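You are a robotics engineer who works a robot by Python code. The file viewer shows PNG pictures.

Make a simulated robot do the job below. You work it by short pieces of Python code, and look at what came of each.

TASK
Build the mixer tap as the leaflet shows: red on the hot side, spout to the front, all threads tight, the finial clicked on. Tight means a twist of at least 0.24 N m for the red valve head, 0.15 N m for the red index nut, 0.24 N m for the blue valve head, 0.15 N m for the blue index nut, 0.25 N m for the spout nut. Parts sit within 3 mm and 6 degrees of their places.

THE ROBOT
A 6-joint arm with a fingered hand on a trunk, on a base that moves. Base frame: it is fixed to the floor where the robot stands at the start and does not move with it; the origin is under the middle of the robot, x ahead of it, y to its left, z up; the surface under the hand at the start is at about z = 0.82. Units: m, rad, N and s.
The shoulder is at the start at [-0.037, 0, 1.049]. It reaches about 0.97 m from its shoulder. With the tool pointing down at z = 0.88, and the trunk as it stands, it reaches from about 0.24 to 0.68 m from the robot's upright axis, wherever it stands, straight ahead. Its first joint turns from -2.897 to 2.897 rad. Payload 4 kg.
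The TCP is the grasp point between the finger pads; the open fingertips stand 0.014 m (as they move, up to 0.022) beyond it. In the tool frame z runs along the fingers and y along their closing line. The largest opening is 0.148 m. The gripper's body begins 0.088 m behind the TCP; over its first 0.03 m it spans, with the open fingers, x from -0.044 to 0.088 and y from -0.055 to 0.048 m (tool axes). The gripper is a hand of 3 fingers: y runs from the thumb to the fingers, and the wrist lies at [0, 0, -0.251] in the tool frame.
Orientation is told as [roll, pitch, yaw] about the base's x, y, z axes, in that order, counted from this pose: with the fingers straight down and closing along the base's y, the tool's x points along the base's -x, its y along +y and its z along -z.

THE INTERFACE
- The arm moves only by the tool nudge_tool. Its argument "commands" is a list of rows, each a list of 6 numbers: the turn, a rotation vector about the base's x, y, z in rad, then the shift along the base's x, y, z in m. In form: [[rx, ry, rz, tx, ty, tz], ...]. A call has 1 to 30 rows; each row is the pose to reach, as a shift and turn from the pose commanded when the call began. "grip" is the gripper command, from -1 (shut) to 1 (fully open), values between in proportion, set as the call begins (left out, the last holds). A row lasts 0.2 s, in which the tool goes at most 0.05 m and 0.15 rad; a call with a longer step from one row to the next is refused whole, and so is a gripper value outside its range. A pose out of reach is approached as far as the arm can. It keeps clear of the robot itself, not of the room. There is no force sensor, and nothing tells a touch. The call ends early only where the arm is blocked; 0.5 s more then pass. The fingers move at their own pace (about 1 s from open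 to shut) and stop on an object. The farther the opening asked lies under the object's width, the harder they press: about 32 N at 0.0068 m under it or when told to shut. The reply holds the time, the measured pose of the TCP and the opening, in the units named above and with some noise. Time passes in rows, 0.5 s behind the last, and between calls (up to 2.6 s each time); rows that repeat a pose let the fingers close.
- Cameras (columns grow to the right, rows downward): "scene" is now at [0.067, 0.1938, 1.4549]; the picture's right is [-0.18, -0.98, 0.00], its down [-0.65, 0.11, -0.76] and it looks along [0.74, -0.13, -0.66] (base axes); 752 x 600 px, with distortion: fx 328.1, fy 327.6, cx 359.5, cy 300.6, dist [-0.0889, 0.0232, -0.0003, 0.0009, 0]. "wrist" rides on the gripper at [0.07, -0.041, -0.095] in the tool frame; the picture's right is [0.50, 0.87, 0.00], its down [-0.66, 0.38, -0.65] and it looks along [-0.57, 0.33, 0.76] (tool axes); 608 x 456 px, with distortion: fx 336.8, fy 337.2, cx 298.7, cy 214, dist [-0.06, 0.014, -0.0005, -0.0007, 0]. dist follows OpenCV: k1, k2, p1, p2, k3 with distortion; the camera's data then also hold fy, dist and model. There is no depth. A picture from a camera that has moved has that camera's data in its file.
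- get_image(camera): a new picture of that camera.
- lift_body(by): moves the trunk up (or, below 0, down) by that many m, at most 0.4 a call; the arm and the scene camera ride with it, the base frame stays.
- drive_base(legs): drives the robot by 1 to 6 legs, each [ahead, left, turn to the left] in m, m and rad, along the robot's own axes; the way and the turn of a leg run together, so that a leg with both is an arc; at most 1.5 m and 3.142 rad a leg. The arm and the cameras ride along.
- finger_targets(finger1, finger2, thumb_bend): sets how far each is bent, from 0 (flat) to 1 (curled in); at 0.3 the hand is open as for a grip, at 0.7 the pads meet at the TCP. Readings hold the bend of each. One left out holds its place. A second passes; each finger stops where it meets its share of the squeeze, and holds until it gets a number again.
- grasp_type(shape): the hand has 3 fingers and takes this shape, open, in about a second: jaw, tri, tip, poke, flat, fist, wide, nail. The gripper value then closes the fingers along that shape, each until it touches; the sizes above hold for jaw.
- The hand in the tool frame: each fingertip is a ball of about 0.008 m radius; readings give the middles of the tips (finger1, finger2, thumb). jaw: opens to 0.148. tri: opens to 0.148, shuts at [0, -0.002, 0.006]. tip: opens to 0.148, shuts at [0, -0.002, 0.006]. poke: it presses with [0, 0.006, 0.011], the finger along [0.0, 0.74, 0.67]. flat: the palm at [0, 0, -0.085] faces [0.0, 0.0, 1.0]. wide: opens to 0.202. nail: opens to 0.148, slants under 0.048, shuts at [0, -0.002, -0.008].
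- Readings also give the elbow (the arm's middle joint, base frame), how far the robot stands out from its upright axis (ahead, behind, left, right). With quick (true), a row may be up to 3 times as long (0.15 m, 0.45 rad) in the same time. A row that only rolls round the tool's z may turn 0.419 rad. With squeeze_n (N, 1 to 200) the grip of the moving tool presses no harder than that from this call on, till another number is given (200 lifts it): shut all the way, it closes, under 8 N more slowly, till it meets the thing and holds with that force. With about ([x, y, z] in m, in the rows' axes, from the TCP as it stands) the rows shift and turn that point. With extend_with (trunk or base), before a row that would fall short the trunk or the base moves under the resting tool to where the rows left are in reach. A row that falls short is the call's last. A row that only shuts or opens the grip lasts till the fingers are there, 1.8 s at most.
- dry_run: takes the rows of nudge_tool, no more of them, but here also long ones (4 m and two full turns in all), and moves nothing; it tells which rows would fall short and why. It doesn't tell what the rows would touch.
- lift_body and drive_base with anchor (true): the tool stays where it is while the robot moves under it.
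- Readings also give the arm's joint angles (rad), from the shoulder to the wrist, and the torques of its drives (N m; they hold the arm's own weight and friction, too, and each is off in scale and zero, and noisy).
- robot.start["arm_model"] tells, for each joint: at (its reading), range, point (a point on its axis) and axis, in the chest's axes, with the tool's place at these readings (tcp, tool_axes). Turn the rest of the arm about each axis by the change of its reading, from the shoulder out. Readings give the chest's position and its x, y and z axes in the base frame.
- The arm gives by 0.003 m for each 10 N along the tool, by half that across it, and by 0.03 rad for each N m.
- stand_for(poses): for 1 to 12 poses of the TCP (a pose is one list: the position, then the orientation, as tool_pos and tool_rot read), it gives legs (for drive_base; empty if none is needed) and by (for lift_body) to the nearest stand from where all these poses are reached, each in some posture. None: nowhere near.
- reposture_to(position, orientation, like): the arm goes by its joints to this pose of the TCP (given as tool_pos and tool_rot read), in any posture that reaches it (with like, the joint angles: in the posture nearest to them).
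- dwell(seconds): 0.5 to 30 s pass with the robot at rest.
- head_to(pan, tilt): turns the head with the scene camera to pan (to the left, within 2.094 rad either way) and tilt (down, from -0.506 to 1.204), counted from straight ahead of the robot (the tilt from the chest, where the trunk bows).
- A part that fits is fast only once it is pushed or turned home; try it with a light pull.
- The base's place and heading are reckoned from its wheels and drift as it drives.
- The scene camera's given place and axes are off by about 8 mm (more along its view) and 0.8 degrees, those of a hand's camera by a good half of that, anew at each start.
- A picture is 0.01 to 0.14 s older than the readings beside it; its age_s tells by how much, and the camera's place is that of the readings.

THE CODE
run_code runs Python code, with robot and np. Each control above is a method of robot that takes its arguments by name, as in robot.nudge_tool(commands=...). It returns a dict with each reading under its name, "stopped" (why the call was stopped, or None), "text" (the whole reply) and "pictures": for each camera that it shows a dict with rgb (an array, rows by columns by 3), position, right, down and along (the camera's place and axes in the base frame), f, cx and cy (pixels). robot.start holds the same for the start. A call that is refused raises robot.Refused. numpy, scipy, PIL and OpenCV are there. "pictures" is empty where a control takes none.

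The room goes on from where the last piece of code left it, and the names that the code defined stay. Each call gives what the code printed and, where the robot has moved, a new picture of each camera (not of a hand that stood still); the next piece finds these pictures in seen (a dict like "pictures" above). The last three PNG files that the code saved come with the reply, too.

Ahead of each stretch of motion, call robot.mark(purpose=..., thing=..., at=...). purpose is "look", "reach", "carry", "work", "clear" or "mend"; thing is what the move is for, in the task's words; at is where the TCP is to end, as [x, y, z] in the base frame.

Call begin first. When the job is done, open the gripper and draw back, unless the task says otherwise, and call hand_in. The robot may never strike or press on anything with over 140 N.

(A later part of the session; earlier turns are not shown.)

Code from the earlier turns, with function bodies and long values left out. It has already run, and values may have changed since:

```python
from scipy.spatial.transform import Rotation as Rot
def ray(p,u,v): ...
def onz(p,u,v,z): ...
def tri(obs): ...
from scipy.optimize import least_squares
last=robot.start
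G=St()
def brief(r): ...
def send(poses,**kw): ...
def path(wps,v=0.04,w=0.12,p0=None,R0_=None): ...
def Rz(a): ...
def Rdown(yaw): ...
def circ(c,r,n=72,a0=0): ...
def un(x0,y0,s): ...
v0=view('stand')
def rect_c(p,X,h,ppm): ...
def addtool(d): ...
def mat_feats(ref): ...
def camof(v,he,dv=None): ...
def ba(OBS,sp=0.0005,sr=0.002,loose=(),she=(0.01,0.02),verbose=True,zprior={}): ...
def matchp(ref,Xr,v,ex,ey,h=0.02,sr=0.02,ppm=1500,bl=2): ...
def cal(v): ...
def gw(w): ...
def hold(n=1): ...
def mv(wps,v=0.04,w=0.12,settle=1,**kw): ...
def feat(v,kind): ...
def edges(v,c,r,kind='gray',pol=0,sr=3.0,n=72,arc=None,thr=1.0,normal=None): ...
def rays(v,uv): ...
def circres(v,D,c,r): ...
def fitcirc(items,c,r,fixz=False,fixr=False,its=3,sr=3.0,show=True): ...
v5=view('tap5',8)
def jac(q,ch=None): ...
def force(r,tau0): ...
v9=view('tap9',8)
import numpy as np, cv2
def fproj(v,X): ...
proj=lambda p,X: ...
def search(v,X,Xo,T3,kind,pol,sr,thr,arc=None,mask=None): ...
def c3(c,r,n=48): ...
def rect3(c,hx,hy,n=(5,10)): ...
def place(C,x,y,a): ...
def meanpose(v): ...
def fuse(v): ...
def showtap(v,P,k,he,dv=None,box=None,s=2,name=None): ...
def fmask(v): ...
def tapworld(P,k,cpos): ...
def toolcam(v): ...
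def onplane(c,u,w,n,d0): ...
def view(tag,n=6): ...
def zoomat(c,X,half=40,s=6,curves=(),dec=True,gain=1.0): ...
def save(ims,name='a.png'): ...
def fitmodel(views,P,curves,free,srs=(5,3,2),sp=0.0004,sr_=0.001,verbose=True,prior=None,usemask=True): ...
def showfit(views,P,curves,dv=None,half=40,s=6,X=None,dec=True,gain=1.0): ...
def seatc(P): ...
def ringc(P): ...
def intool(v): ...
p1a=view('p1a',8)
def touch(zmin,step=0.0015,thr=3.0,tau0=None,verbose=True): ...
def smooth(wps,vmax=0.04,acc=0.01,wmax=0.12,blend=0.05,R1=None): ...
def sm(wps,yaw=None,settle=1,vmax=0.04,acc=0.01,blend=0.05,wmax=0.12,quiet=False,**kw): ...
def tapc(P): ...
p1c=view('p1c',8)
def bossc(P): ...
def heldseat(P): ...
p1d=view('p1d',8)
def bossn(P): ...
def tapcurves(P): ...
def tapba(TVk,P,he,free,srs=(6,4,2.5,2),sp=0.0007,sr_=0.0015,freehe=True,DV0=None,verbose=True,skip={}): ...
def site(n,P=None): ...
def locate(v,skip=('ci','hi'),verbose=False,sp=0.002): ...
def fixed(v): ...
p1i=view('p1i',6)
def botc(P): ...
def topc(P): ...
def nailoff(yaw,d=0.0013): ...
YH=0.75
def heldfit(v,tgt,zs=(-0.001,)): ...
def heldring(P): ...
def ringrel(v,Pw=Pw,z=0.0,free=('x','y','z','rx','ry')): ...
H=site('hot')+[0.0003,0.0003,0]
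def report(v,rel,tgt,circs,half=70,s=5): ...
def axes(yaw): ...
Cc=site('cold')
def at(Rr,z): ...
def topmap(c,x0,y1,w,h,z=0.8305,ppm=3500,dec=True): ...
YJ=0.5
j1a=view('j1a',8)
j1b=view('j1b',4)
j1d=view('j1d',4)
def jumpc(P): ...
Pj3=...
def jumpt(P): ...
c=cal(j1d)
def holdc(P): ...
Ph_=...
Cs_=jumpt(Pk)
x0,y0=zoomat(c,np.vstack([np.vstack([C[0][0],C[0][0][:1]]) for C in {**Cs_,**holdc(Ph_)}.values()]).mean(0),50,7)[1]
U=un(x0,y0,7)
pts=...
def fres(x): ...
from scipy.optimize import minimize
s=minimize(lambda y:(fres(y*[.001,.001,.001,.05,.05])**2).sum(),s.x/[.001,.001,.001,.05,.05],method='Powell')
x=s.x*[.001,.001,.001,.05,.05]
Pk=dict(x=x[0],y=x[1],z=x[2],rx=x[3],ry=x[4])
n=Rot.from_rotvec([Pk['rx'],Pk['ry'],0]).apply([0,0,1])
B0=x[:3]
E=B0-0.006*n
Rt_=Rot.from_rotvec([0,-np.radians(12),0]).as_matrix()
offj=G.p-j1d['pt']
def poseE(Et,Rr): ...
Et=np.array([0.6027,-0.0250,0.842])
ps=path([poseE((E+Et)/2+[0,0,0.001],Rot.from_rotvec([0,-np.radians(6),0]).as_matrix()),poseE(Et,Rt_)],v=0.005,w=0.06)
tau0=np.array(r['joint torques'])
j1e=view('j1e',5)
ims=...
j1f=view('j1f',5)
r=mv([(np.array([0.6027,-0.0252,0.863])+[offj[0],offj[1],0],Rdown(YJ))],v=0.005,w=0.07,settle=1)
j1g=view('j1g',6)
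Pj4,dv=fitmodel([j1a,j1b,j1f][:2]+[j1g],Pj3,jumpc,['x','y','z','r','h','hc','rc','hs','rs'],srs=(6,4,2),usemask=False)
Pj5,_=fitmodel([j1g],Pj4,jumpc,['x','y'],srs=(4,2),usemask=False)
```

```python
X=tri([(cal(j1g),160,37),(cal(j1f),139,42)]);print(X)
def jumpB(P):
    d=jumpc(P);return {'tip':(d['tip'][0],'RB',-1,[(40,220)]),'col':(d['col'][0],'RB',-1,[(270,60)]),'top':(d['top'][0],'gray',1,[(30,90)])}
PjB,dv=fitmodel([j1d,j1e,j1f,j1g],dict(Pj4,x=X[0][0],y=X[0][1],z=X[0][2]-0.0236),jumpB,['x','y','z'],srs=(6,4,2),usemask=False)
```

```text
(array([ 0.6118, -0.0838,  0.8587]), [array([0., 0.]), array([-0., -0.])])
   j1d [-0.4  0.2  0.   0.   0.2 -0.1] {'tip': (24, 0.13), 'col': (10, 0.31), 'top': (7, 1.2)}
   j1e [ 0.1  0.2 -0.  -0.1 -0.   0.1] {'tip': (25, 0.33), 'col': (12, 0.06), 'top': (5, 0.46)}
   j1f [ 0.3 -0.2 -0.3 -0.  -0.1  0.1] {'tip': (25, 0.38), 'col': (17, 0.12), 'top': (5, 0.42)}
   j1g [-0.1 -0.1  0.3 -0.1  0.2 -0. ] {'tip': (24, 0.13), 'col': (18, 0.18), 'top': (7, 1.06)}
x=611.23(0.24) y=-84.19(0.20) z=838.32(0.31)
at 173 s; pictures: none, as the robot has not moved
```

```python
r=send([(G.p+[-0.001,0,-0.001],G.R)]);r=send(hold(2),grip=-1,squeeze_n=8);print(brief(r),r['fingertips']);j1h=view('j1h',4)
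robot.mark(purpose='carry',thing='jumper',at=[float(H[0]),float(H[1]),0.929])
r=mv([(G.p+[0,0,0.018],None,0.006)],settle=0);j1i=view('j1i',4)
save([zoomat(cal(v),v['pt']-[0,0,0.015],55,4,gain=1.4)[0] for v in(j1g,j1h,j1i)])
```

```text
p [ 0.6014 -0.025   0.8611] rpy [-0.003 -0.002  0.498] w 0.0046 q [-0.5   0.71  0.    1.95 -0.09  0.43  0.2 ] stop None t 175.1 [[0.0083, 0.0043, 0.006], [-0.0091, 0.0044, 0.0055], [0.0001, -0.0102, 0.006]]
p [ 0.6033 -0.026   0.8801] rpy [-0.002 -0.002  0.498] w 0.0042 q [-0.5   0.67  0.    1.96 -0.08  0.46  0.19] stop None t 176.1
at 176 s; pictures: scene, wrist, a.png
```

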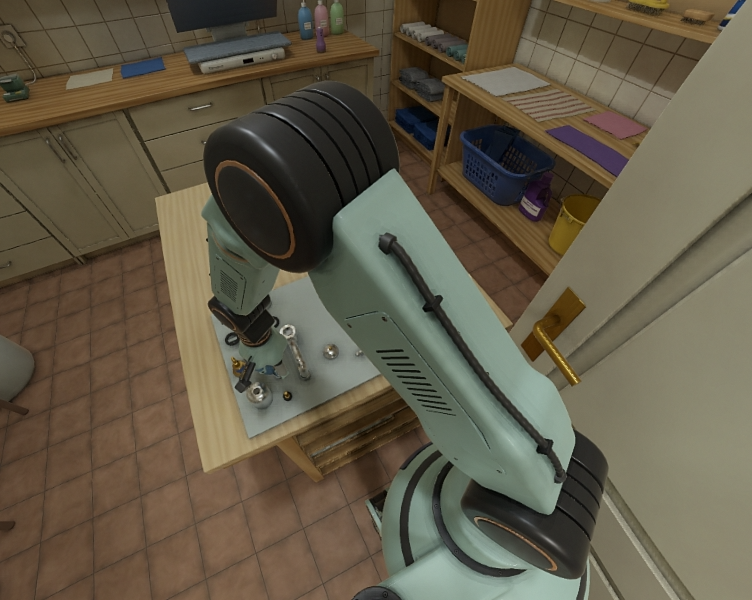

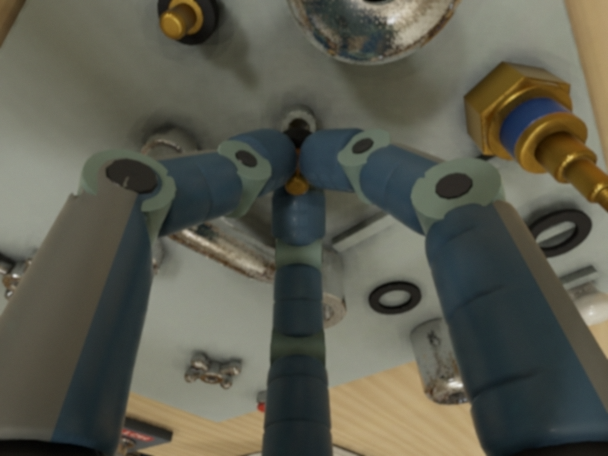

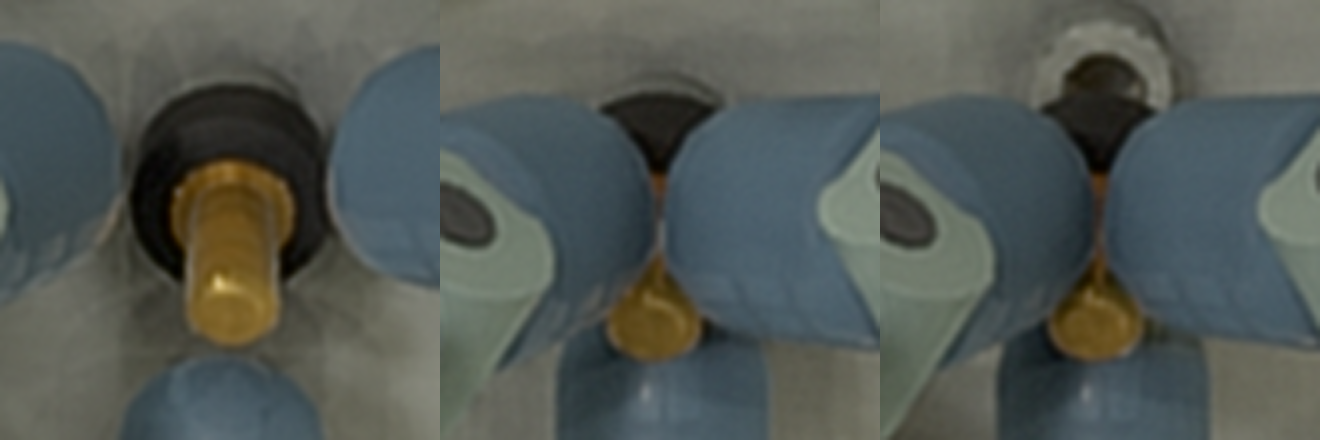

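```python
def jheld(v,zrel=-0.023):
    def m(P):
        return {'bot':(c3([P['x'],P['y'],P['z']],0.0094,96),'gray',1,[(235,305)]),'tip':(c3([P['x2'],P['y2'],P['z']+0.0236],0.00385),'RB',-1,[(0,180)])}
    p=v['pt'];P_,_=fitmodel([v],dict(x=p[0],y=p[1],x2=p[0],y2=p[1],z=p[2]+zrel),m,['x','y','x2','y2'],srs=(5,3,2),usemask=False,verbose=False)
    b_=np.array([P_['x'],P_['y'],P_['z']])-p;t_=np.array([P_['x2'],P_['y2'],P_['z']+0.0236])-p;print(v['tag'],'base rel',np.round(b_*1000,2),'tip rel',np.round(t_*1000,2));return b_,t_
jheld(j1g,-0.0243);jheld(j1h);b_,t_=jheld(j1i);RJ=Rz(-YJ)@(b_+(b_-t_)*0.2)
T=np.r_[H[:2],0.940]-Rz(YH)@RJ*[1,1,0]+[-0.002,-0.0002,0]
r=sm([[G.p[0],G.p[1],0.975],[0.8,0.14,0.985],[T[0]-0.01,T[1],0.98],T],yaw=YH,vmax=0.04,acc=0.008,settle=2,blend=0.05);j1k=view('j1k',8)
d,im=report(j1k,RJ,H,([0.0046,0.014],[(0.0035,0),(0.0094,0.0047)]),55,6);jheld(fixed(j1k));save([im])
```

```text
j1g base rel [ -1.05   0.01 -24.3 ] tip rel [-1.14 -0.16 -0.7 ]
j1h base rel [  0.38  -0.53 -23.  ] tip rel [ 0.71 -0.23  0.6 ]
j1i base rel [  0.47  -0.69 -23.  ] tip rel [ 0.59 -0.22  0.6 ]
24 p [1.0734 0.2598 0.9407] rpy [0.002 0.001 0.753] w 0.0041 q [ 0.42  1.09  0.    0.82  0.03  1.18 -1.06] stop None t 181.0
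cmd [1.0726 0.2587 0.94  ] true [1.0736 0.2599 0.9402] target - part [ 1.09 -0.98 -7.66]
j1k base rel [  0.97  -2.08 -23.  ] tip rel [0.53 0.11 0.6 ]
at 181 s; pictures: scene, wrist, a.png
```

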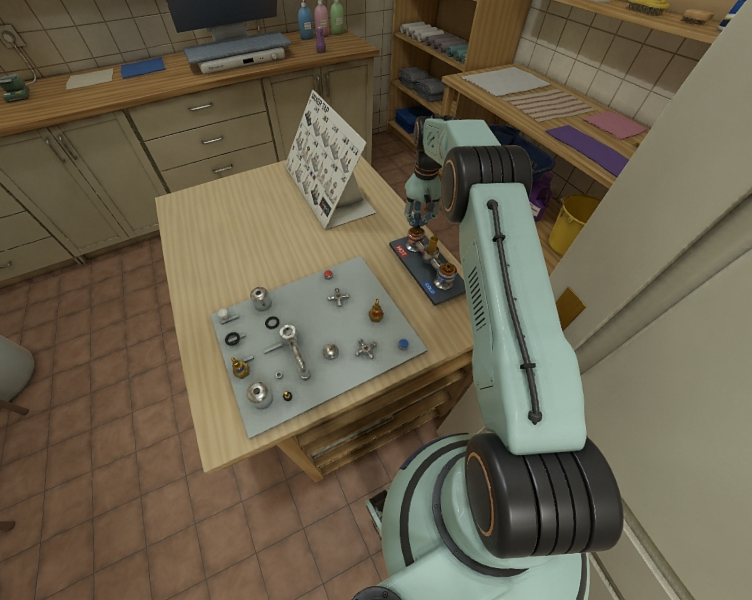

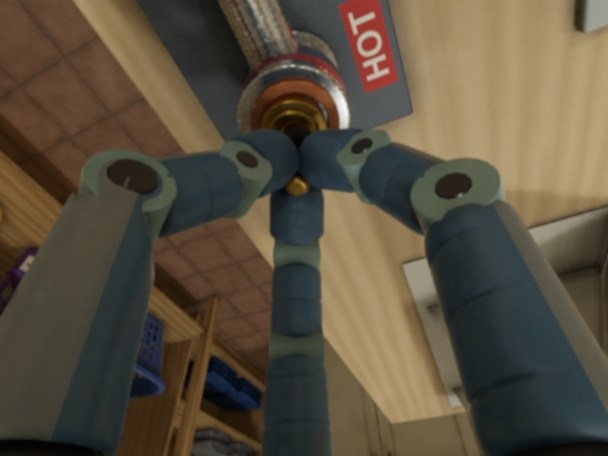

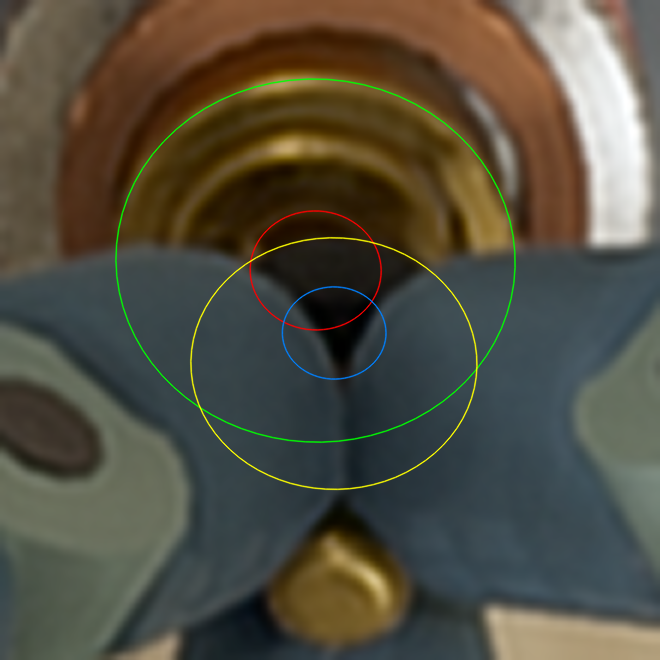

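```python
xy=G.p[:2]+d[:2]*1.1
r=send([(np.r_[xy,0.938],G.R),(np.r_[xy,0.9365],G.R)]);tau0=np.array(r['joint torques']);j1l=view('j1l',4)
d,im=report(j1l,RJ,H,([0.0046,0.014],[(0.0094,0.0047)]),55,4)
xy=G.p[:2]+(d[:2] if np.linalg.norm(d[:2])>0.0004 else 0);G_=np.r_[xy,0.9345];r=send([(G_,G.R)])
print(touch(0.9245,step=0.002,thr=1.8,tau0=tau0));j1m=view('j1m',4)
d,im2=report(j1m,RJ,H,([0.0046,0.014],[(0.0094,0.0047)]),55,4);save([im,im2])
```

```text
cmd [1.0738 0.2576 0.9365] true [1.0756 0.2583 0.9365] target - part [-1.    0.56 -4.  ]
 z 0.9325 [1.0731, 0.2578, 0.9317] [-0.1  0.2  0.3] 0.0039
 z 0.9305 [1.0754, 0.2575, 0.9309] [-0.   0.6 -1.7] 0.0039
 z 0.9285 [1.0754, 0.2573, 0.9304] [-0.2 -0.1 -3.2] 0.0039
(True, array([-0.1524, -0.0712, -3.2131]))
cmd [1.0728 0.2582 0.9285] true [1.0747 0.2581 0.9303] target - part [-0.03  0.7   2.2 ]
at 184 s; pictures: scene, wrist, a.png
```

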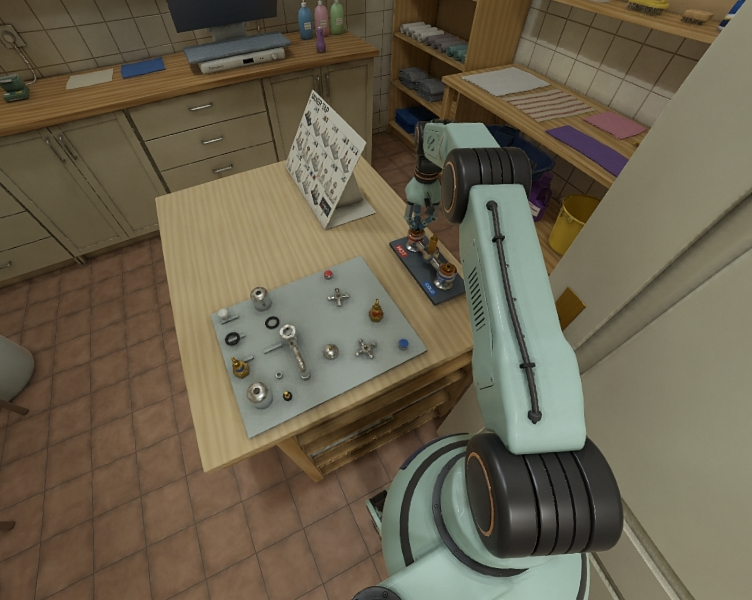

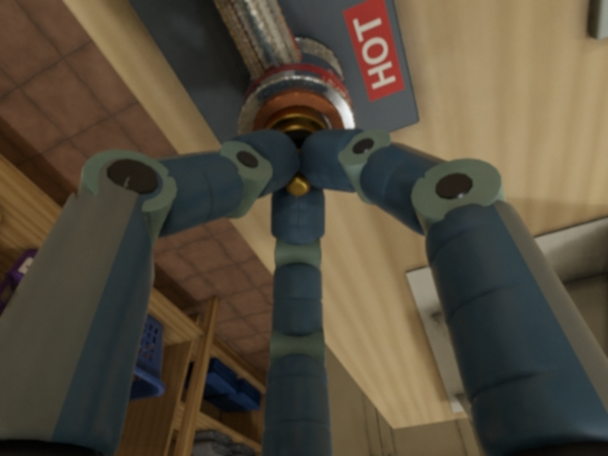

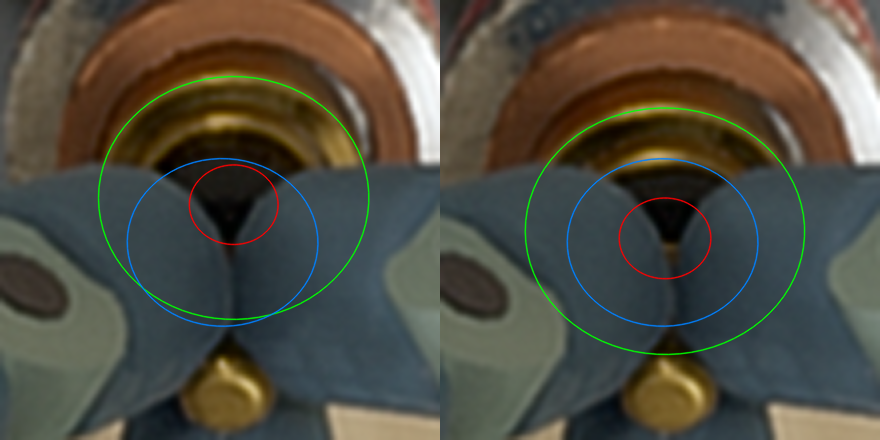

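```python
r=send([(G.p+[0,0,0.0015],G.R)]*2,grip=gw(0.026));j1n=view('j1n',6);print(locate(j1n));w=fixed(j1n)
def jumpP(P):
    d=jumpc(P);return {k:d[k] for k in('col','colb','tip')}
Pn_,_=fitmodel([w],dict(Pj4,x=H[0],y=H[1],z=0.9055),jumpP,['x','y','z'],srs=(8,4,2),usemask=False)
Pn2,_=fitmodel([w],dict(Pn_,x=H[0],y=H[1]),jumpP,['z'],srs=(4,2),usemask=False);print(H)
save([zoomat(cal(w),H+[0,0,0.008],55,6,[circ(H,0.014),circ(H+[0,0,0.0007],0.0094),circ(H+[0,0,0.0243],0.0039)],gain=1.4)[0]])
```

```text
[1.0746 0.2581 0.93  ]
   j1n  {'col': (11, 0.28), 'colb': (14, 0.09), 'tip': (16, 0.66)}
x=1075.12(0.12) y=259.25(0.40) z=905.07(0.66)
   j1n  {'col': (11, 0.87), 'colb': (14, 0.41), 'tip': (19, 0.55)}
z=906.97(0.11)
[1.0752 0.2582 0.9048]
at 185 s; pictures: scene, wrist, a.png
```

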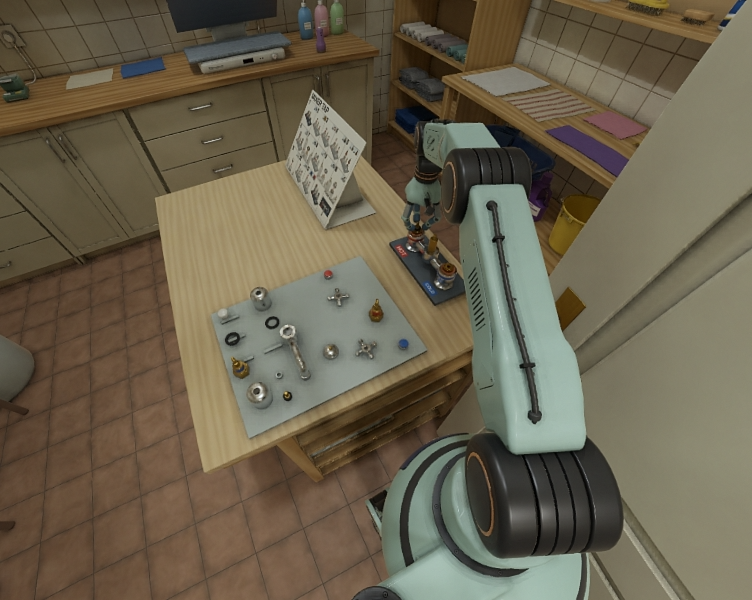

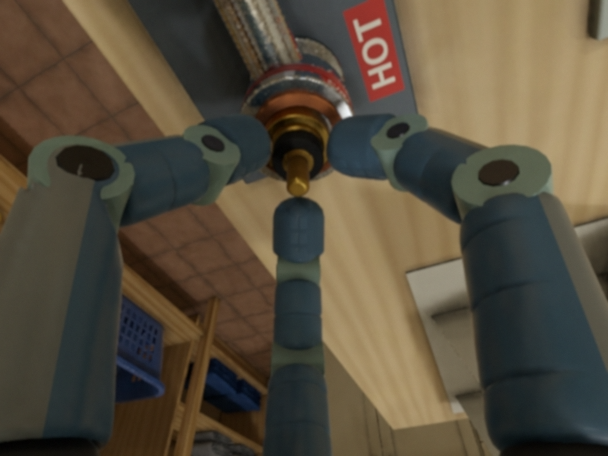

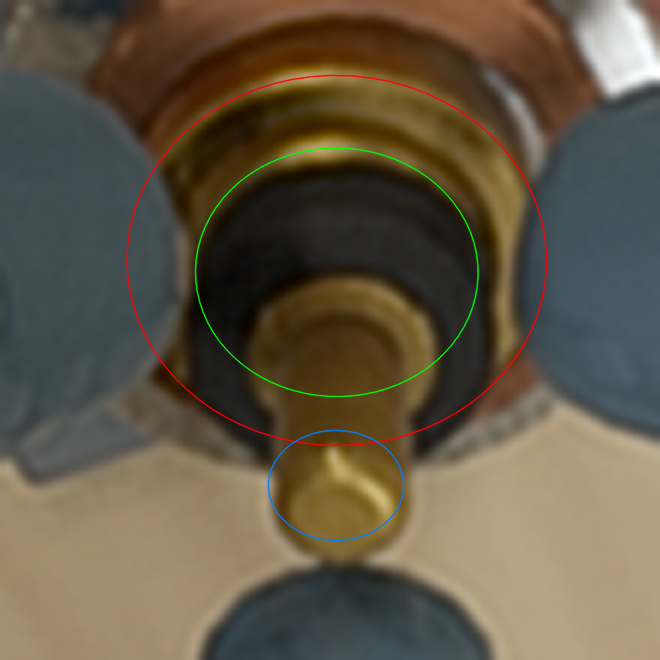

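```python
robot.mark(purpose='reach',thing='second jumper',at=[PjB['x'],PjB['y'],0.8615])
r=sm([G.p+[0,0,0.045],[1.02,0.215,0.975]],yaw=0.5,vmax=0.03,acc=0.012,settle=1,blend=0.02);j1o=view('j1o',6);locate(j1o)
def jumpQ(P):
    d=jumpc(P);return {'col':(d['col'][0],'RB',-1,[(330,20),(160,210)]),'colb':d['colb'],'tip':d['tip']}
Pn_,dv=fitmodel([fixed(j1n),fixed(j1o)],dict(Pj4,x=H[0],y=H[1],z=0.9065),jumpQ,['x','y','z'],srs=(5,3,2),usemask=False,sp=0.0002)
im=zoomat(cal(fixed(j1o)),H+[0,0,0.008],40,7,[circ(H,0.014),circ(H+[0,0,0.0007],0.0094),circ(H+[0,0,0.0243],0.0039)],gain=1.4)[0]
YB=1.0;TB=np.array([PjB['x']-0.001,PjB['y'],0.872])
r=sm([[0.66,-0.05,0.965],TB+[0,0,0.05],TB],yaw=YB,vmax=0.045,acc=0.012,settle=2,grip=gw(0.022));j2a=view('j2a',6)
Pj6,_=fitmodel([j2a],dict(Pj4,x=PjB['x'],y=PjB['y'],z=0.8383),jumpc,['x','y'],srs=(6,4,2),usemask=False);d=np.array([Pj6['x'],Pj6['y'],Pj6['z']])-j2a['pt'];print(d*1000)
save([im])
```

```text
8 p [1.0223 0.2151 0.9741] rpy [ 0.001 -0.003  0.502] w 0.0269 q [ 0.36  0.84  0.    1.21  0.03  1.03 -0.76] stop None t 186.8
   j1n [ 0.2 -0.1 -0.  -0.  -0.1 -0. ] {'col': (11, 0.37), 'colb': (14, 0.12), 'tip': (17, 0.69)}
   j1o [-0.2  0.1  0.   0.   0.3  0.3] {'col': (10, 0.16), 'colb': (16, 0.79), 'tip': (20, 0.77)}
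x=1075.42(0.23) y=259.35(0.35) z=904.75(0.51)
19 p [ 0.6118 -0.085   0.8703] rpy [-0.003 -0.002  0.999] w 0.0215 q [-0.57  0.62  0.    2.14 -0.12  0.32 -0.2 ] stop None t 190.8
   j2a  {'bot': (17, 0.16), 'top': (10, 0.32), 'col': (12, 0.1), 'colb': (14, 0.19), 'tip': (24, 0.23)}
x=611.73(0.04) y=-85.07(0.05)
[  0.0318  -0.4104 -31.2988]
at 191 s; pictures: scene, wrist, a.png
```

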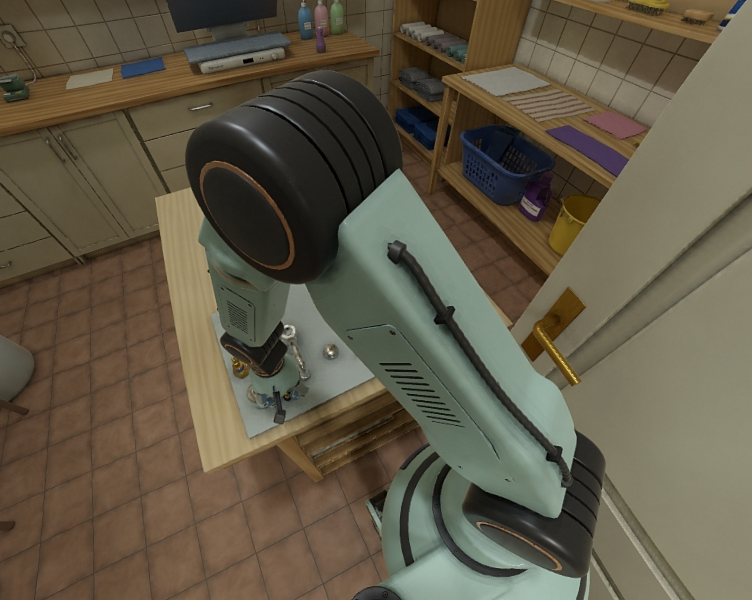

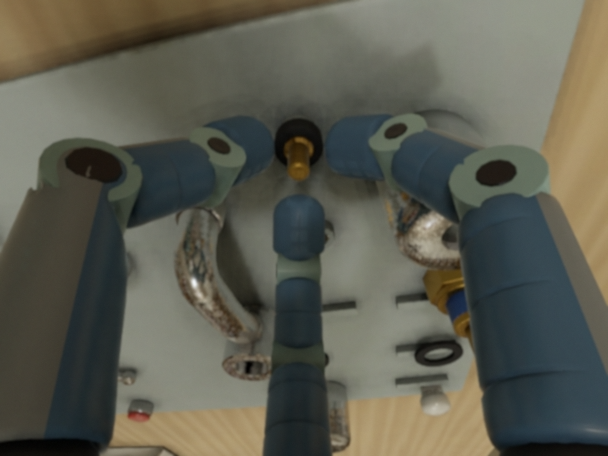

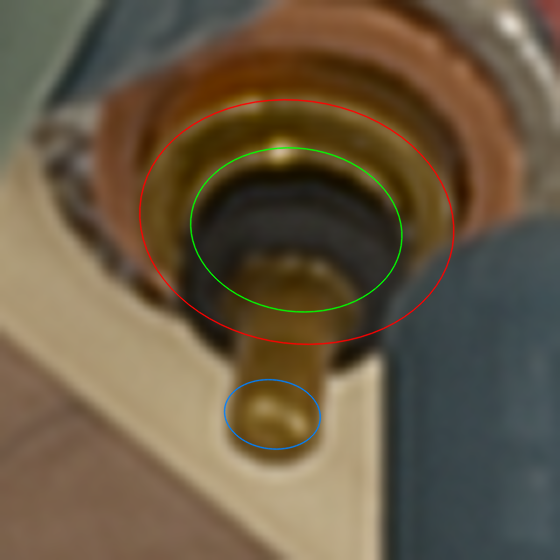

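```python
r=sm([G.p+[d[0],d[1],d[2]+0.0232]],vmax=0.006,acc=0.005,settle=0);r=send(hold(2),grip=-1,squeeze_n=8);print(brief(r),r['fingertips']);j2h=view('j2h',4)
robot.mark(purpose='carry',thing='second jumper',at=[float(Cc[0]),float(Cc[1]),0.93])
r=mv([(G.p+[0,0,0.018],None,0.006)],settle=0);j2i=view('j2i',4);zr=0.8383-j2h['pt'][2];print(zr);jheld(j2h,zr);b_,t_=jheld(j2i,zr);RJ=Rz(-YB)@(b_+(b_-t_)*0.2)
im0=zoomat(cal(j2i),j2i['pt']-[0,0,0.015],55,4,gain=1.4)[0]
if 0.003<last['width']<0.006:
    YC=0.64;T=np.r_[Cc[:2],0.9385]-Rz(YC)@RJ*[1,1,0]+[-0.0017,0.0004,0]
    r=sm([[G.p[0],G.p[1],0.975],[T[0]-0.01,T[1]-0.003,0.975],T],yaw=YC,vmax=0.04,acc=0.008,settle=2,blend=0.05);j2k=view('j2k',6);tau0=np.array(r['joint torques'])
    d,im=report(j2k,RJ,Cc,([0.0046,0.014],[(0.0094,0.0047)]),55,4);save([im0,im])
```

```text
3 p [ 0.6102 -0.0861  0.8638] rpy [-0.001 -0.002  0.999] w 0.0215 q [-0.57  0.64  0.    2.14 -0.13  0.31 -0.19] stop None t 191.8
p [ 0.6104 -0.0861  0.8636] rpy [-0.001 -0.002  0.999] w 0.0036 q [-0.57  0.64  0.    2.14 -0.13  0.31 -0.19] stop None t 193.2 [[0.0087, 0.0051, 0.0055], [-0.0089, 0.005, 0.0053], [0.0006, -0.0098, 0.0057]]
p [ 0.6119 -0.0857  0.8812] rpy [-0.001 -0.002  0.999] w 0.0038 q [-0.57  0.59  0.    2.15 -0.11  0.35 -0.2 ] stop None t 194.2
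-0.02528548659800023
j2h base rel [  0.35  -0.03 -25.29] tip rel [ 0.08 -0.44 -1.69]
j2i base rel [  0.28  -0.45 -25.29] tip rel [ 0.09 -0.42 -1.69]
23 p [1.0931 0.0987 0.9382] rpy [ 0.    -0.002  0.639] w 0.0036 q [ 0.54  0.7   0.    1.64  0.05  0.75 -1.09] stop None t 199.0
cmd [1.0916 0.1    0.9385] true [1.0931 0.0998 0.9385] target - part [ 0.17 -0.22 -3.65]
at 199 s; pictures: scene, wrist, a.png
```

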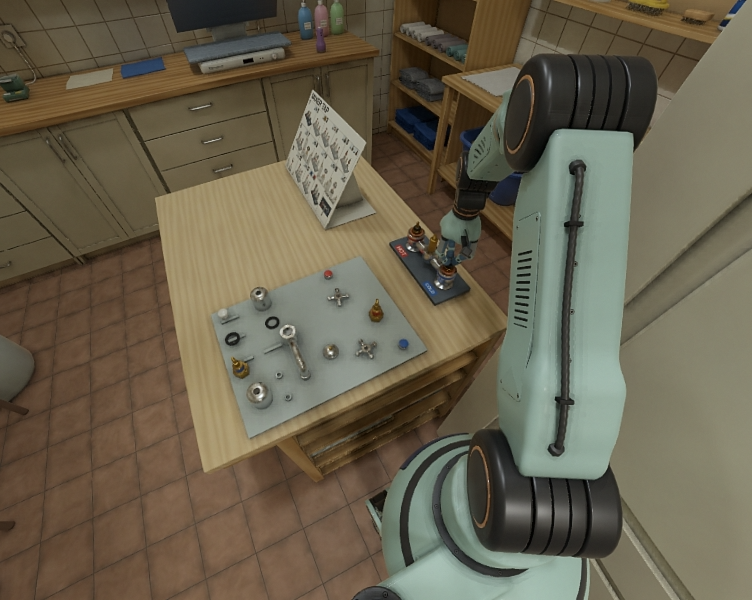

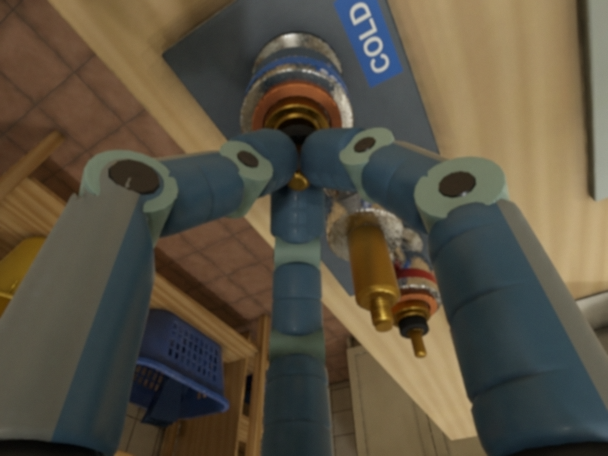

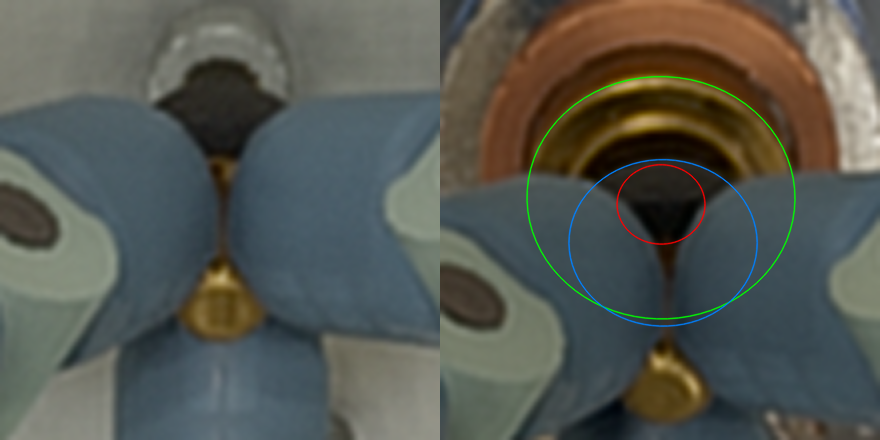

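```python
r=send([(G.p+[0.0001,-0.0002,-0.003],G.R)]);print(touch(0.927,step=0.0018,thr=2.5,tau0=tau0));j2m=view('j2m',3);print(locate(j2m))
r=send([(G.p+[0,0,0.0015],G.R)]*2,grip=gw(0.026));j2n=view('j2n',6);print(locate(j2n));w=fixed(j2n)
Pn_,_=fitmodel([w],dict(Pj4,x=Cc[0],y=Cc[1],z=0.9065),jumpP,['x','y','z'],srs=(6,4,2),usemask=False)
Pn2,_=fitmodel([w],dict(Pn_,x=Cc[0],y=Cc[1]),jumpP,['z'],srs=(4,2),usemask=False);print(Cc)
save([zoomat(cal(w),Cc+[0,0,0.008],55,5,[circ(Cc,0.014),circ(Cc+[0,0,0.0007],0.0094),circ(Cc+[0,0,0.0243],0.0039)],gain=1.4)[0],zoomat(cal(w),H+[0,0,0.008],40,7,[circ(H,0.014),circ(H+[0,0,0.0007],0.0094),circ(H+[0,0,0.0243],0.0039)],gain=1.4)[0]])
```

```text
z 0.9337 [1.0926, 0.0979, 0.9332] [ 0.1  0.5 -1.3] 0.0036
 z 0.9319 [1.0922, 0.0972, 0.9326] [-0.   0.5 -2.9] 0.0036
(True, array([-0.0286,  0.4577, -2.9377]))
[1.0925 0.0993 0.9324]
[1.0925 0.0992 0.9332]
   j2n  {'col': (12, 0.09), 'colb': (14, 0.06), 'tip': (25, 0.1)}
x=1092.18(0.12) y=98.33(0.28) z=908.25(0.46)
   j2n  {'colb': (13, 0.96), 'tip': (16, 0.91)}
z=906.37(0.14)
[1.0934 0.099  0.9048]
at 202 s; pictures: scene, wrist, a.png
```

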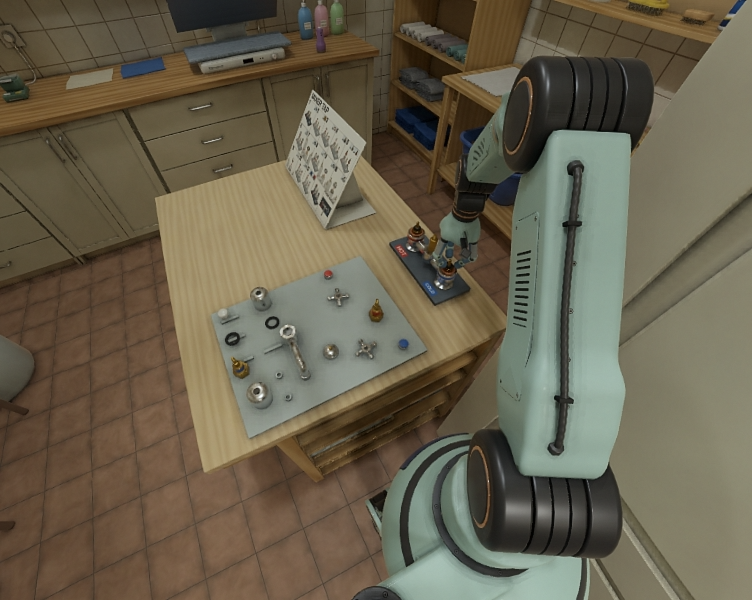

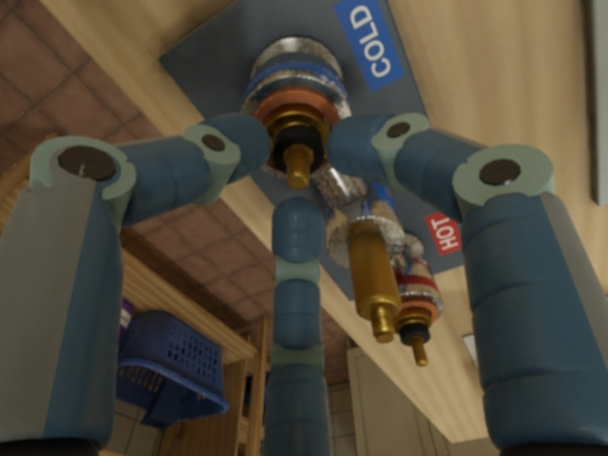

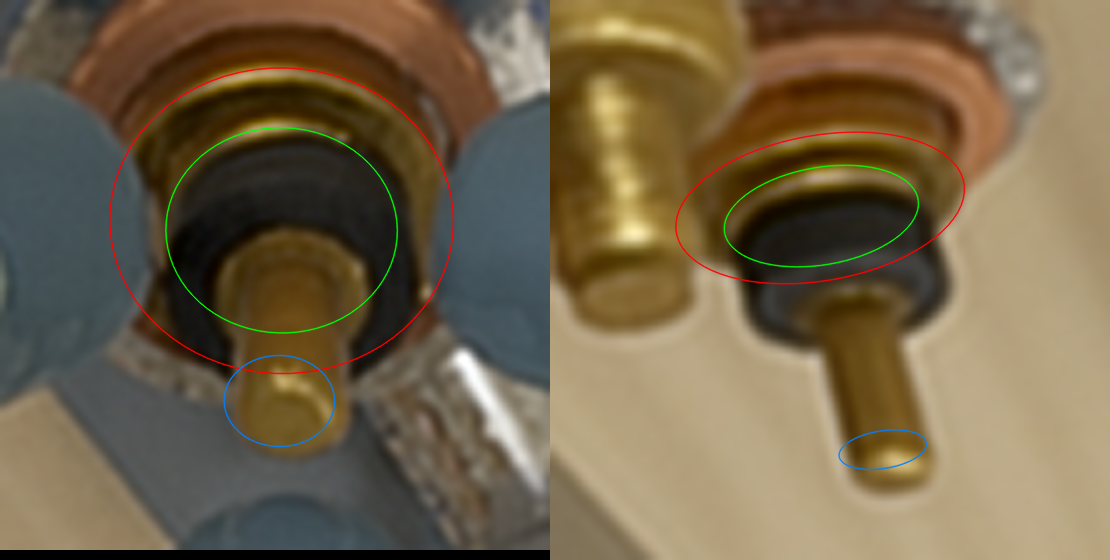

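```python
tc=toolcam(v5)
for nm,pts_ in dict(w4=[(133,177),(247,159)],w22=[(91,164),(218,145)],w28=[(80,160),(208,141)],w34=[(68,157),(199,137)],w42=[(48,155),(187,133)],nail17=[(48,155),(187,133)],nail32=[(20,152),(161,121)]).items():
    print(nm,[np.round(onplane(tc,u,w,np.array([1.,0,0]),0.0105)[1:]*[-1000,1000],1) for u,w in pts_])
M0=site('mid')
def postc(P):
    x,y=P['x'],P['y']
    return {'tip':(c3([x,y,P['zt']],P['rt']),'RB',-1,[(10,170)]),'sh':(c3([x,y,P['zs']],P['rs']),'RB',-1,[(350,50),(130,190)]),'ft':(c3([x,y,P['zf']],P['rs']),'yel',-1,[(200,340)])}
X=tri([(cal(fixed(p1c)),388,328),(cal(fixed(v9)),301,216),(cal(fixed(p1d)),398,385)]);print(X,M0)
PV=[fixed(v) for v in(v9,p1a,p1c,p1d,p1i,j2n)]
Pp,dv=fitmodel(PV,dict(x=M0[0],y=M0[1],zt=X[0][2],rt=0.005,zs=X[0][2]-0.016,rs=0.011,zf=0.892),postc,['x','y','zt','rt','zs','rs','zf'],srs=(6,4,2),sp=0.0002)
ims=showfit([PV[1],PV[4]],Pp,postc,dv[[1,4]],half=90,s=3,gain=1.3)
ims.append(zoomat(cal(v0),[0.877,0.058,0.86],45,6,gain=1.3)[0]);save(ims)
```

```text
w4 [array([ 43.6, -40.4]), array([ 22.1, -16.4])]
w22 [array([ 51. , -41.6]), array([ 30.4, -16.3])]
w28 [array([ 52.9, -41.7]), array([ 33.1, -16.7])]
w34 [array([ 54.8, -42.2]), array([ 35.5, -16.8])]
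w42 [array([ 57.5, -43.7]), array([ 38.5, -17.6])]
nail17 [array([ 57.5, -43.7]), array([ 38.5, -17.6])]
nail32 [array([ 61. , -45.6]), array([ 45.2, -17.7])]
(array([1.0842, 0.1786, 0.9504]), [array([0.6, 1.5]), array([-0.3, -0.2]), array([-0.3, -1.5])]) [1.0842 0.1785 0.9048]
   tap9 [ 0.3 -0.1  0.1 -0.3 -0.2 -0.5] {'tip': (22, 0.09), 'sh': (13, 0.66), 'ft': (17, 0.32)}
   p1a [ 0.1 -0.   0.1 -0.1 -0.2 -0.1] {'tip': (19, 0.17), 'sh': (12, 0.42), 'ft': (10, 0.34)}
   p1c [-0.1 -0.1  0.1 -0.   0.1  0.2] {'tip': (4, 0.22), 'sh': (5, 0.49), 'ft': (18, 0.16)}
   p1d [-0.2  0.1 -0.2 -0.2 -0.4  0.3] {'tip': (9, 0.28), 'sh': (5, 0.48), 'ft': (20, 0.26)}
   p1i [-0.2  0.1 -0.1 -0.1 -0.2  0.3] {'tip': (14, 0.15), 'sh': (7, 0.16), 'ft': (20, 0.2)}
   j2n [ 0.  -0.1 -0.  -0.1 -0.   0. ] {'ft': (19, 0.14)}
x=1084.15(0.13) y=177.94(0.44) zt=952.50(0.25) rt=3.49(0.11) zs=936.57(0.34) rs=10.09(0.10) zf=895.94(0.44)
at 202 s; pictures: a.png
```

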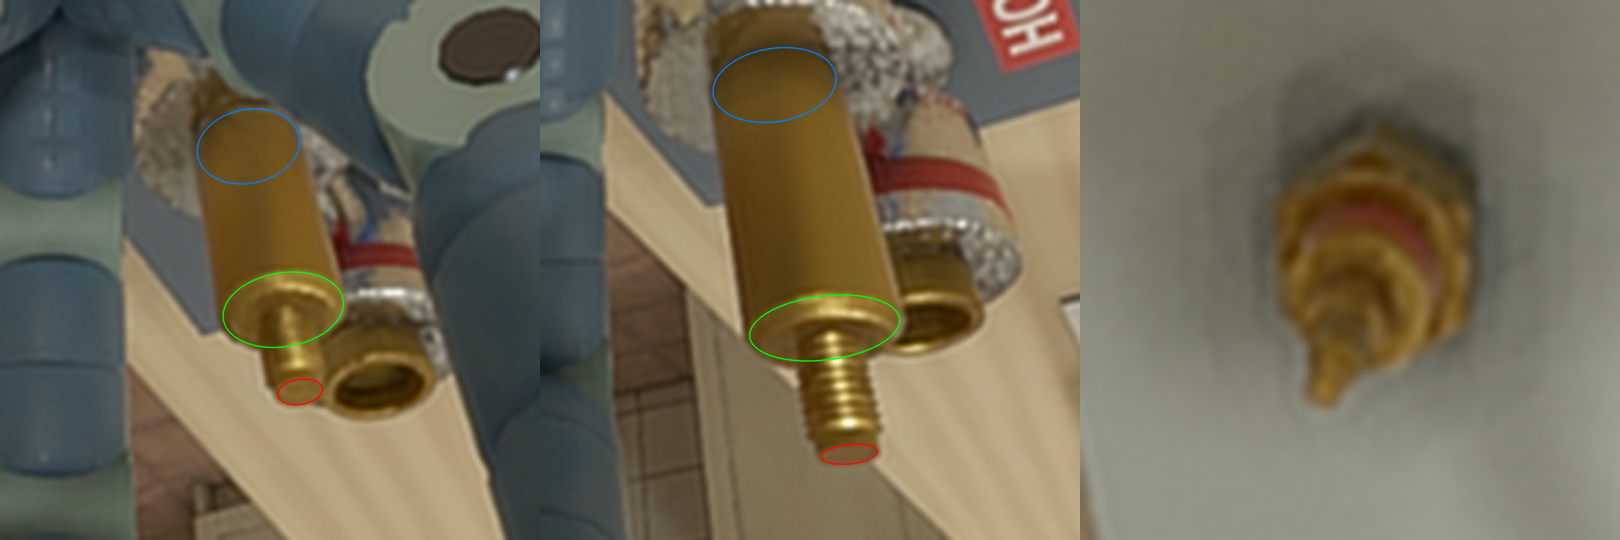

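```python
robot.mark(purpose='reach',thing='red valve head',at=[0.8775,0.055,0.847])
r=sm([G.p+[0,0,0.04],[0.95,0.07,0.975],[0.8775,0.055,0.935]],yaw=1.5,vmax=0.04,acc=0.012,settle=2,blend=0.03,grip=gw(0.056),squeeze_n=20);h1a=view('h1a',8)
save([zoomat(cal(h1a),[0.8775,0.055,0.865],70,6,gain=1.3)[0],zoomat(cal(j1i),[0.516,0.015,0.865],90,4,gain=1.3)[0]]);print(zoomat(cal(h1a),[0.8775,0.055,0.865],70,6)[1])
```

```text
13 p [0.8806 0.0541 0.9341] rpy [ 0.    -0.003  1.499] w 0.0554 q [ 0.13  0.52  0.    1.99  0.01  0.55 -1.53] stop None t 204.4
(231, 35)
at 204 s; pictures: scene, wrist, a.png
```

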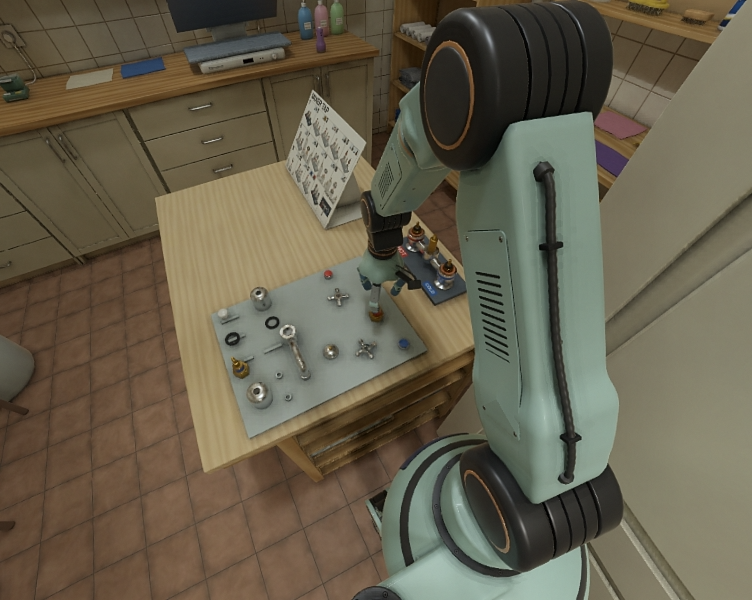

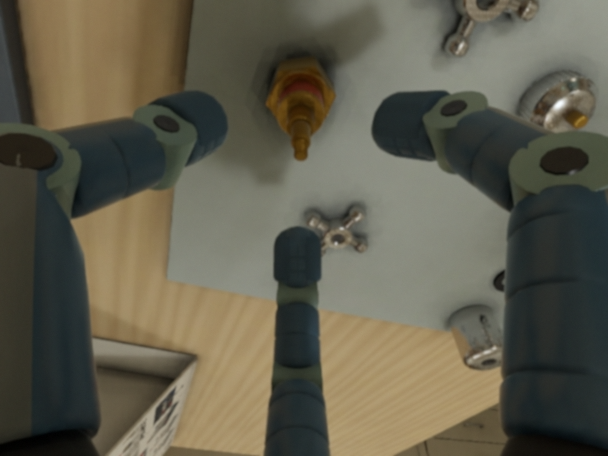

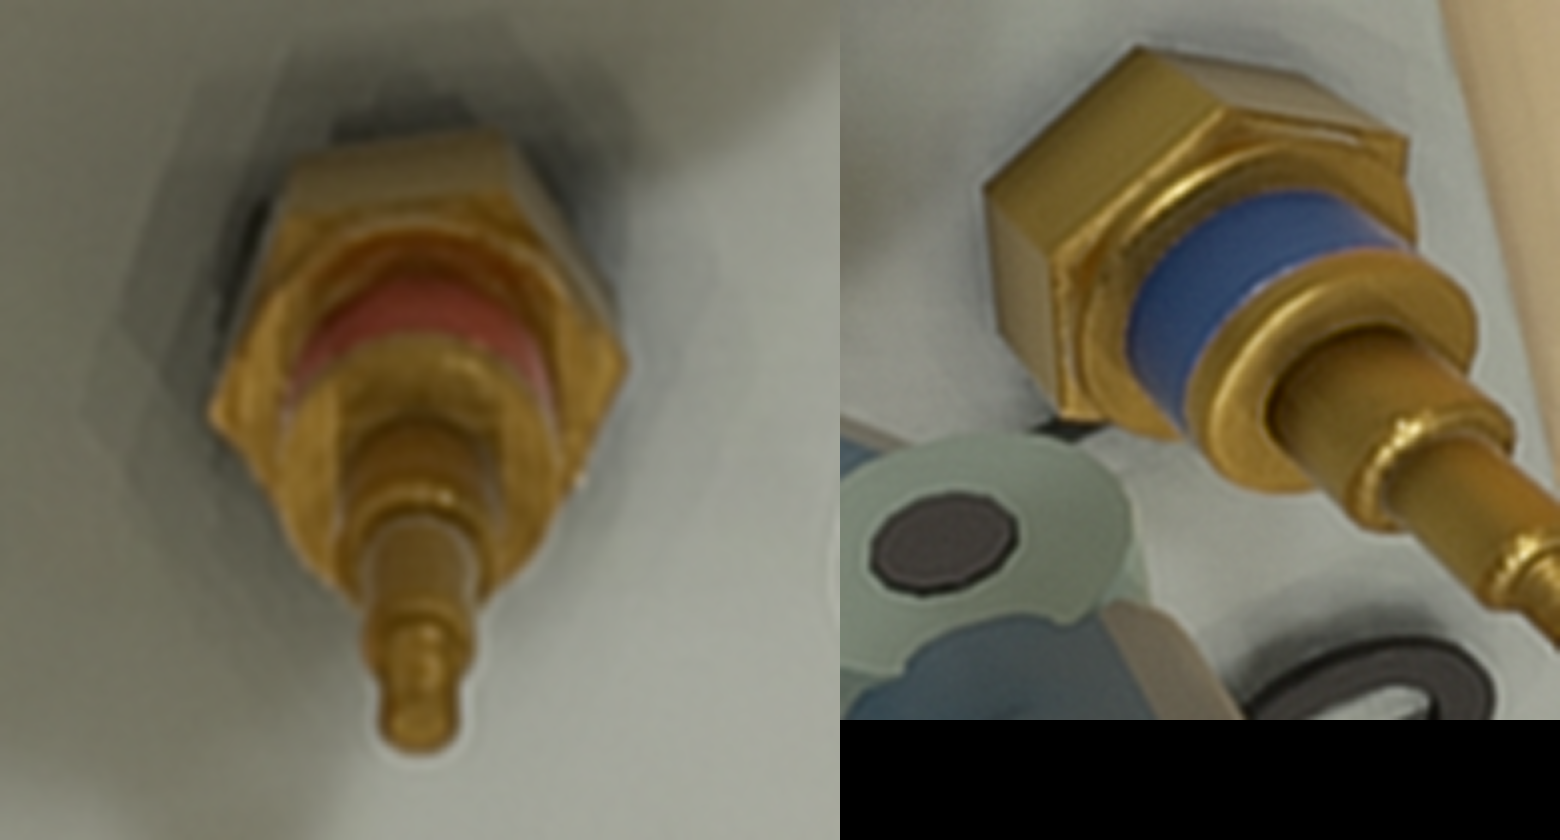

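```python
def hexa(c,af,a,n=7):
    Xs=[];Os=[];Ts=[];e=af/np.sqrt(3)
    for k in range(6):
        t=a+k*np.pi/3;N=np.array([np.cos(t),np.sin(t),0]);T=np.array([-N[1],N[0],0])
        for s in np.linspace(-0.38,0.38,n): Xs.append(np.array(c)+N*af/2+T*s*e);Os.append(N);Ts.append(T)
    Xs=np.array(Xs);return Xs,Xs+0.0005*np.array(Os),np.array(Ts)
def headc(P):
    x,y,z=P['x'],P['y'],P['z']
    return {'hb':(hexa([x,y,z],P['af'],P['a']),'RB',-1,[(185,355)]),'ht':(hexa([x,y,z+P['hh']],P['af'],P['a']),'RB',-1,[(15,70),(110,165)]),
      'tip':(c3([x,y,z+P['H']],P['rt']),'RB',-1,[(0,180)]),'b0':(c3([x,y,z+P['b0']],P['rb']),'red',-1,[(215,325)]),'b1':(c3([x,y,z+P['b1']],P['rb']),'red',1,[(215,325)])}
c=cal(h1a);U=un(231,35,6)
a_,b_=onz(c,*U(297,156),0.8305),onz(c,*U(497,128),0.8305);print(a_,b_,np.linalg.norm(a_-b_))
e_=(b_-a_)/np.linalg.norm(b_-a_);nrm=np.array([e_[1],-e_[0],0]);nrm*=np.sign(nrm@(c['position']-a_));ctr=(a_+b_)/2-nrm*np.linalg.norm(a_-b_)*0.866;print(ctr,np.degrees(np.arctan2(nrm[1],nrm[0])))
def hgt(c,u,w,xy):
    o,r=ray(c,u,w);t=((xy-o[:2])@r[:2])/(r[:2]@r[:2]);return (o+t*r)[2]
print('tip',hgt(c,*U(419,715),ctr[:2]),'hex top',hgt(c,*U(419,384),ctr[:2]))
PH=dict(x=ctr[0],y=ctr[1],z=0.8305,af=0.0355,a=np.arctan2(nrm[1],nrm[0]),hh=0.014,H=0.078,rt=0.003,b0=0.019,b1=0.031,rb=0.0125)
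PH,dv=fitmodel([v0,h1a],PH,headc,['x','y','af','a','hh','H','rt','b0','b1','rb'],srs=(4,3,2))
save(showfit([h1a],PH,headc,dv[1:],half=60,s=6,gain=1.3))
```

```text
[0.8935 0.0502 0.8305] [0.878  0.0396 0.8305] 0.018814418127871126
[0.8766 0.0583 0.8305] -55.670642383229946
tip 0.9061300763292203 hex top 0.8481616854612524
   stand [ 0.8 -0.3  0.1 -0.9 -1.  -0.4] {'hb': (9, 0.38), 'ht': (9, 0.21), 'tip': (24, 0.19), 'b0': (9, 1.15), 'b1': (9, 0.14)}
   h1a [-0.8  0.3 -0.   0.7  0.2  0. ] {'hb': (15, 0.24), 'ht': (11, 0.27), 'tip': (24, 0.05), 'b0': (13, 0.12), 'b1': (12, 0.28)}
x=876.33(0.32) y=58.02(0.41) af=30.73(0.50) a=-968.61(15.96) hh=25.87(1.45) H=77.68(0.61) rt=2.41(0.11) b0=18.15(2.24) b1=41.62(1.93) rb=13.10(0.61)
at 204 s; pictures: a.png
```

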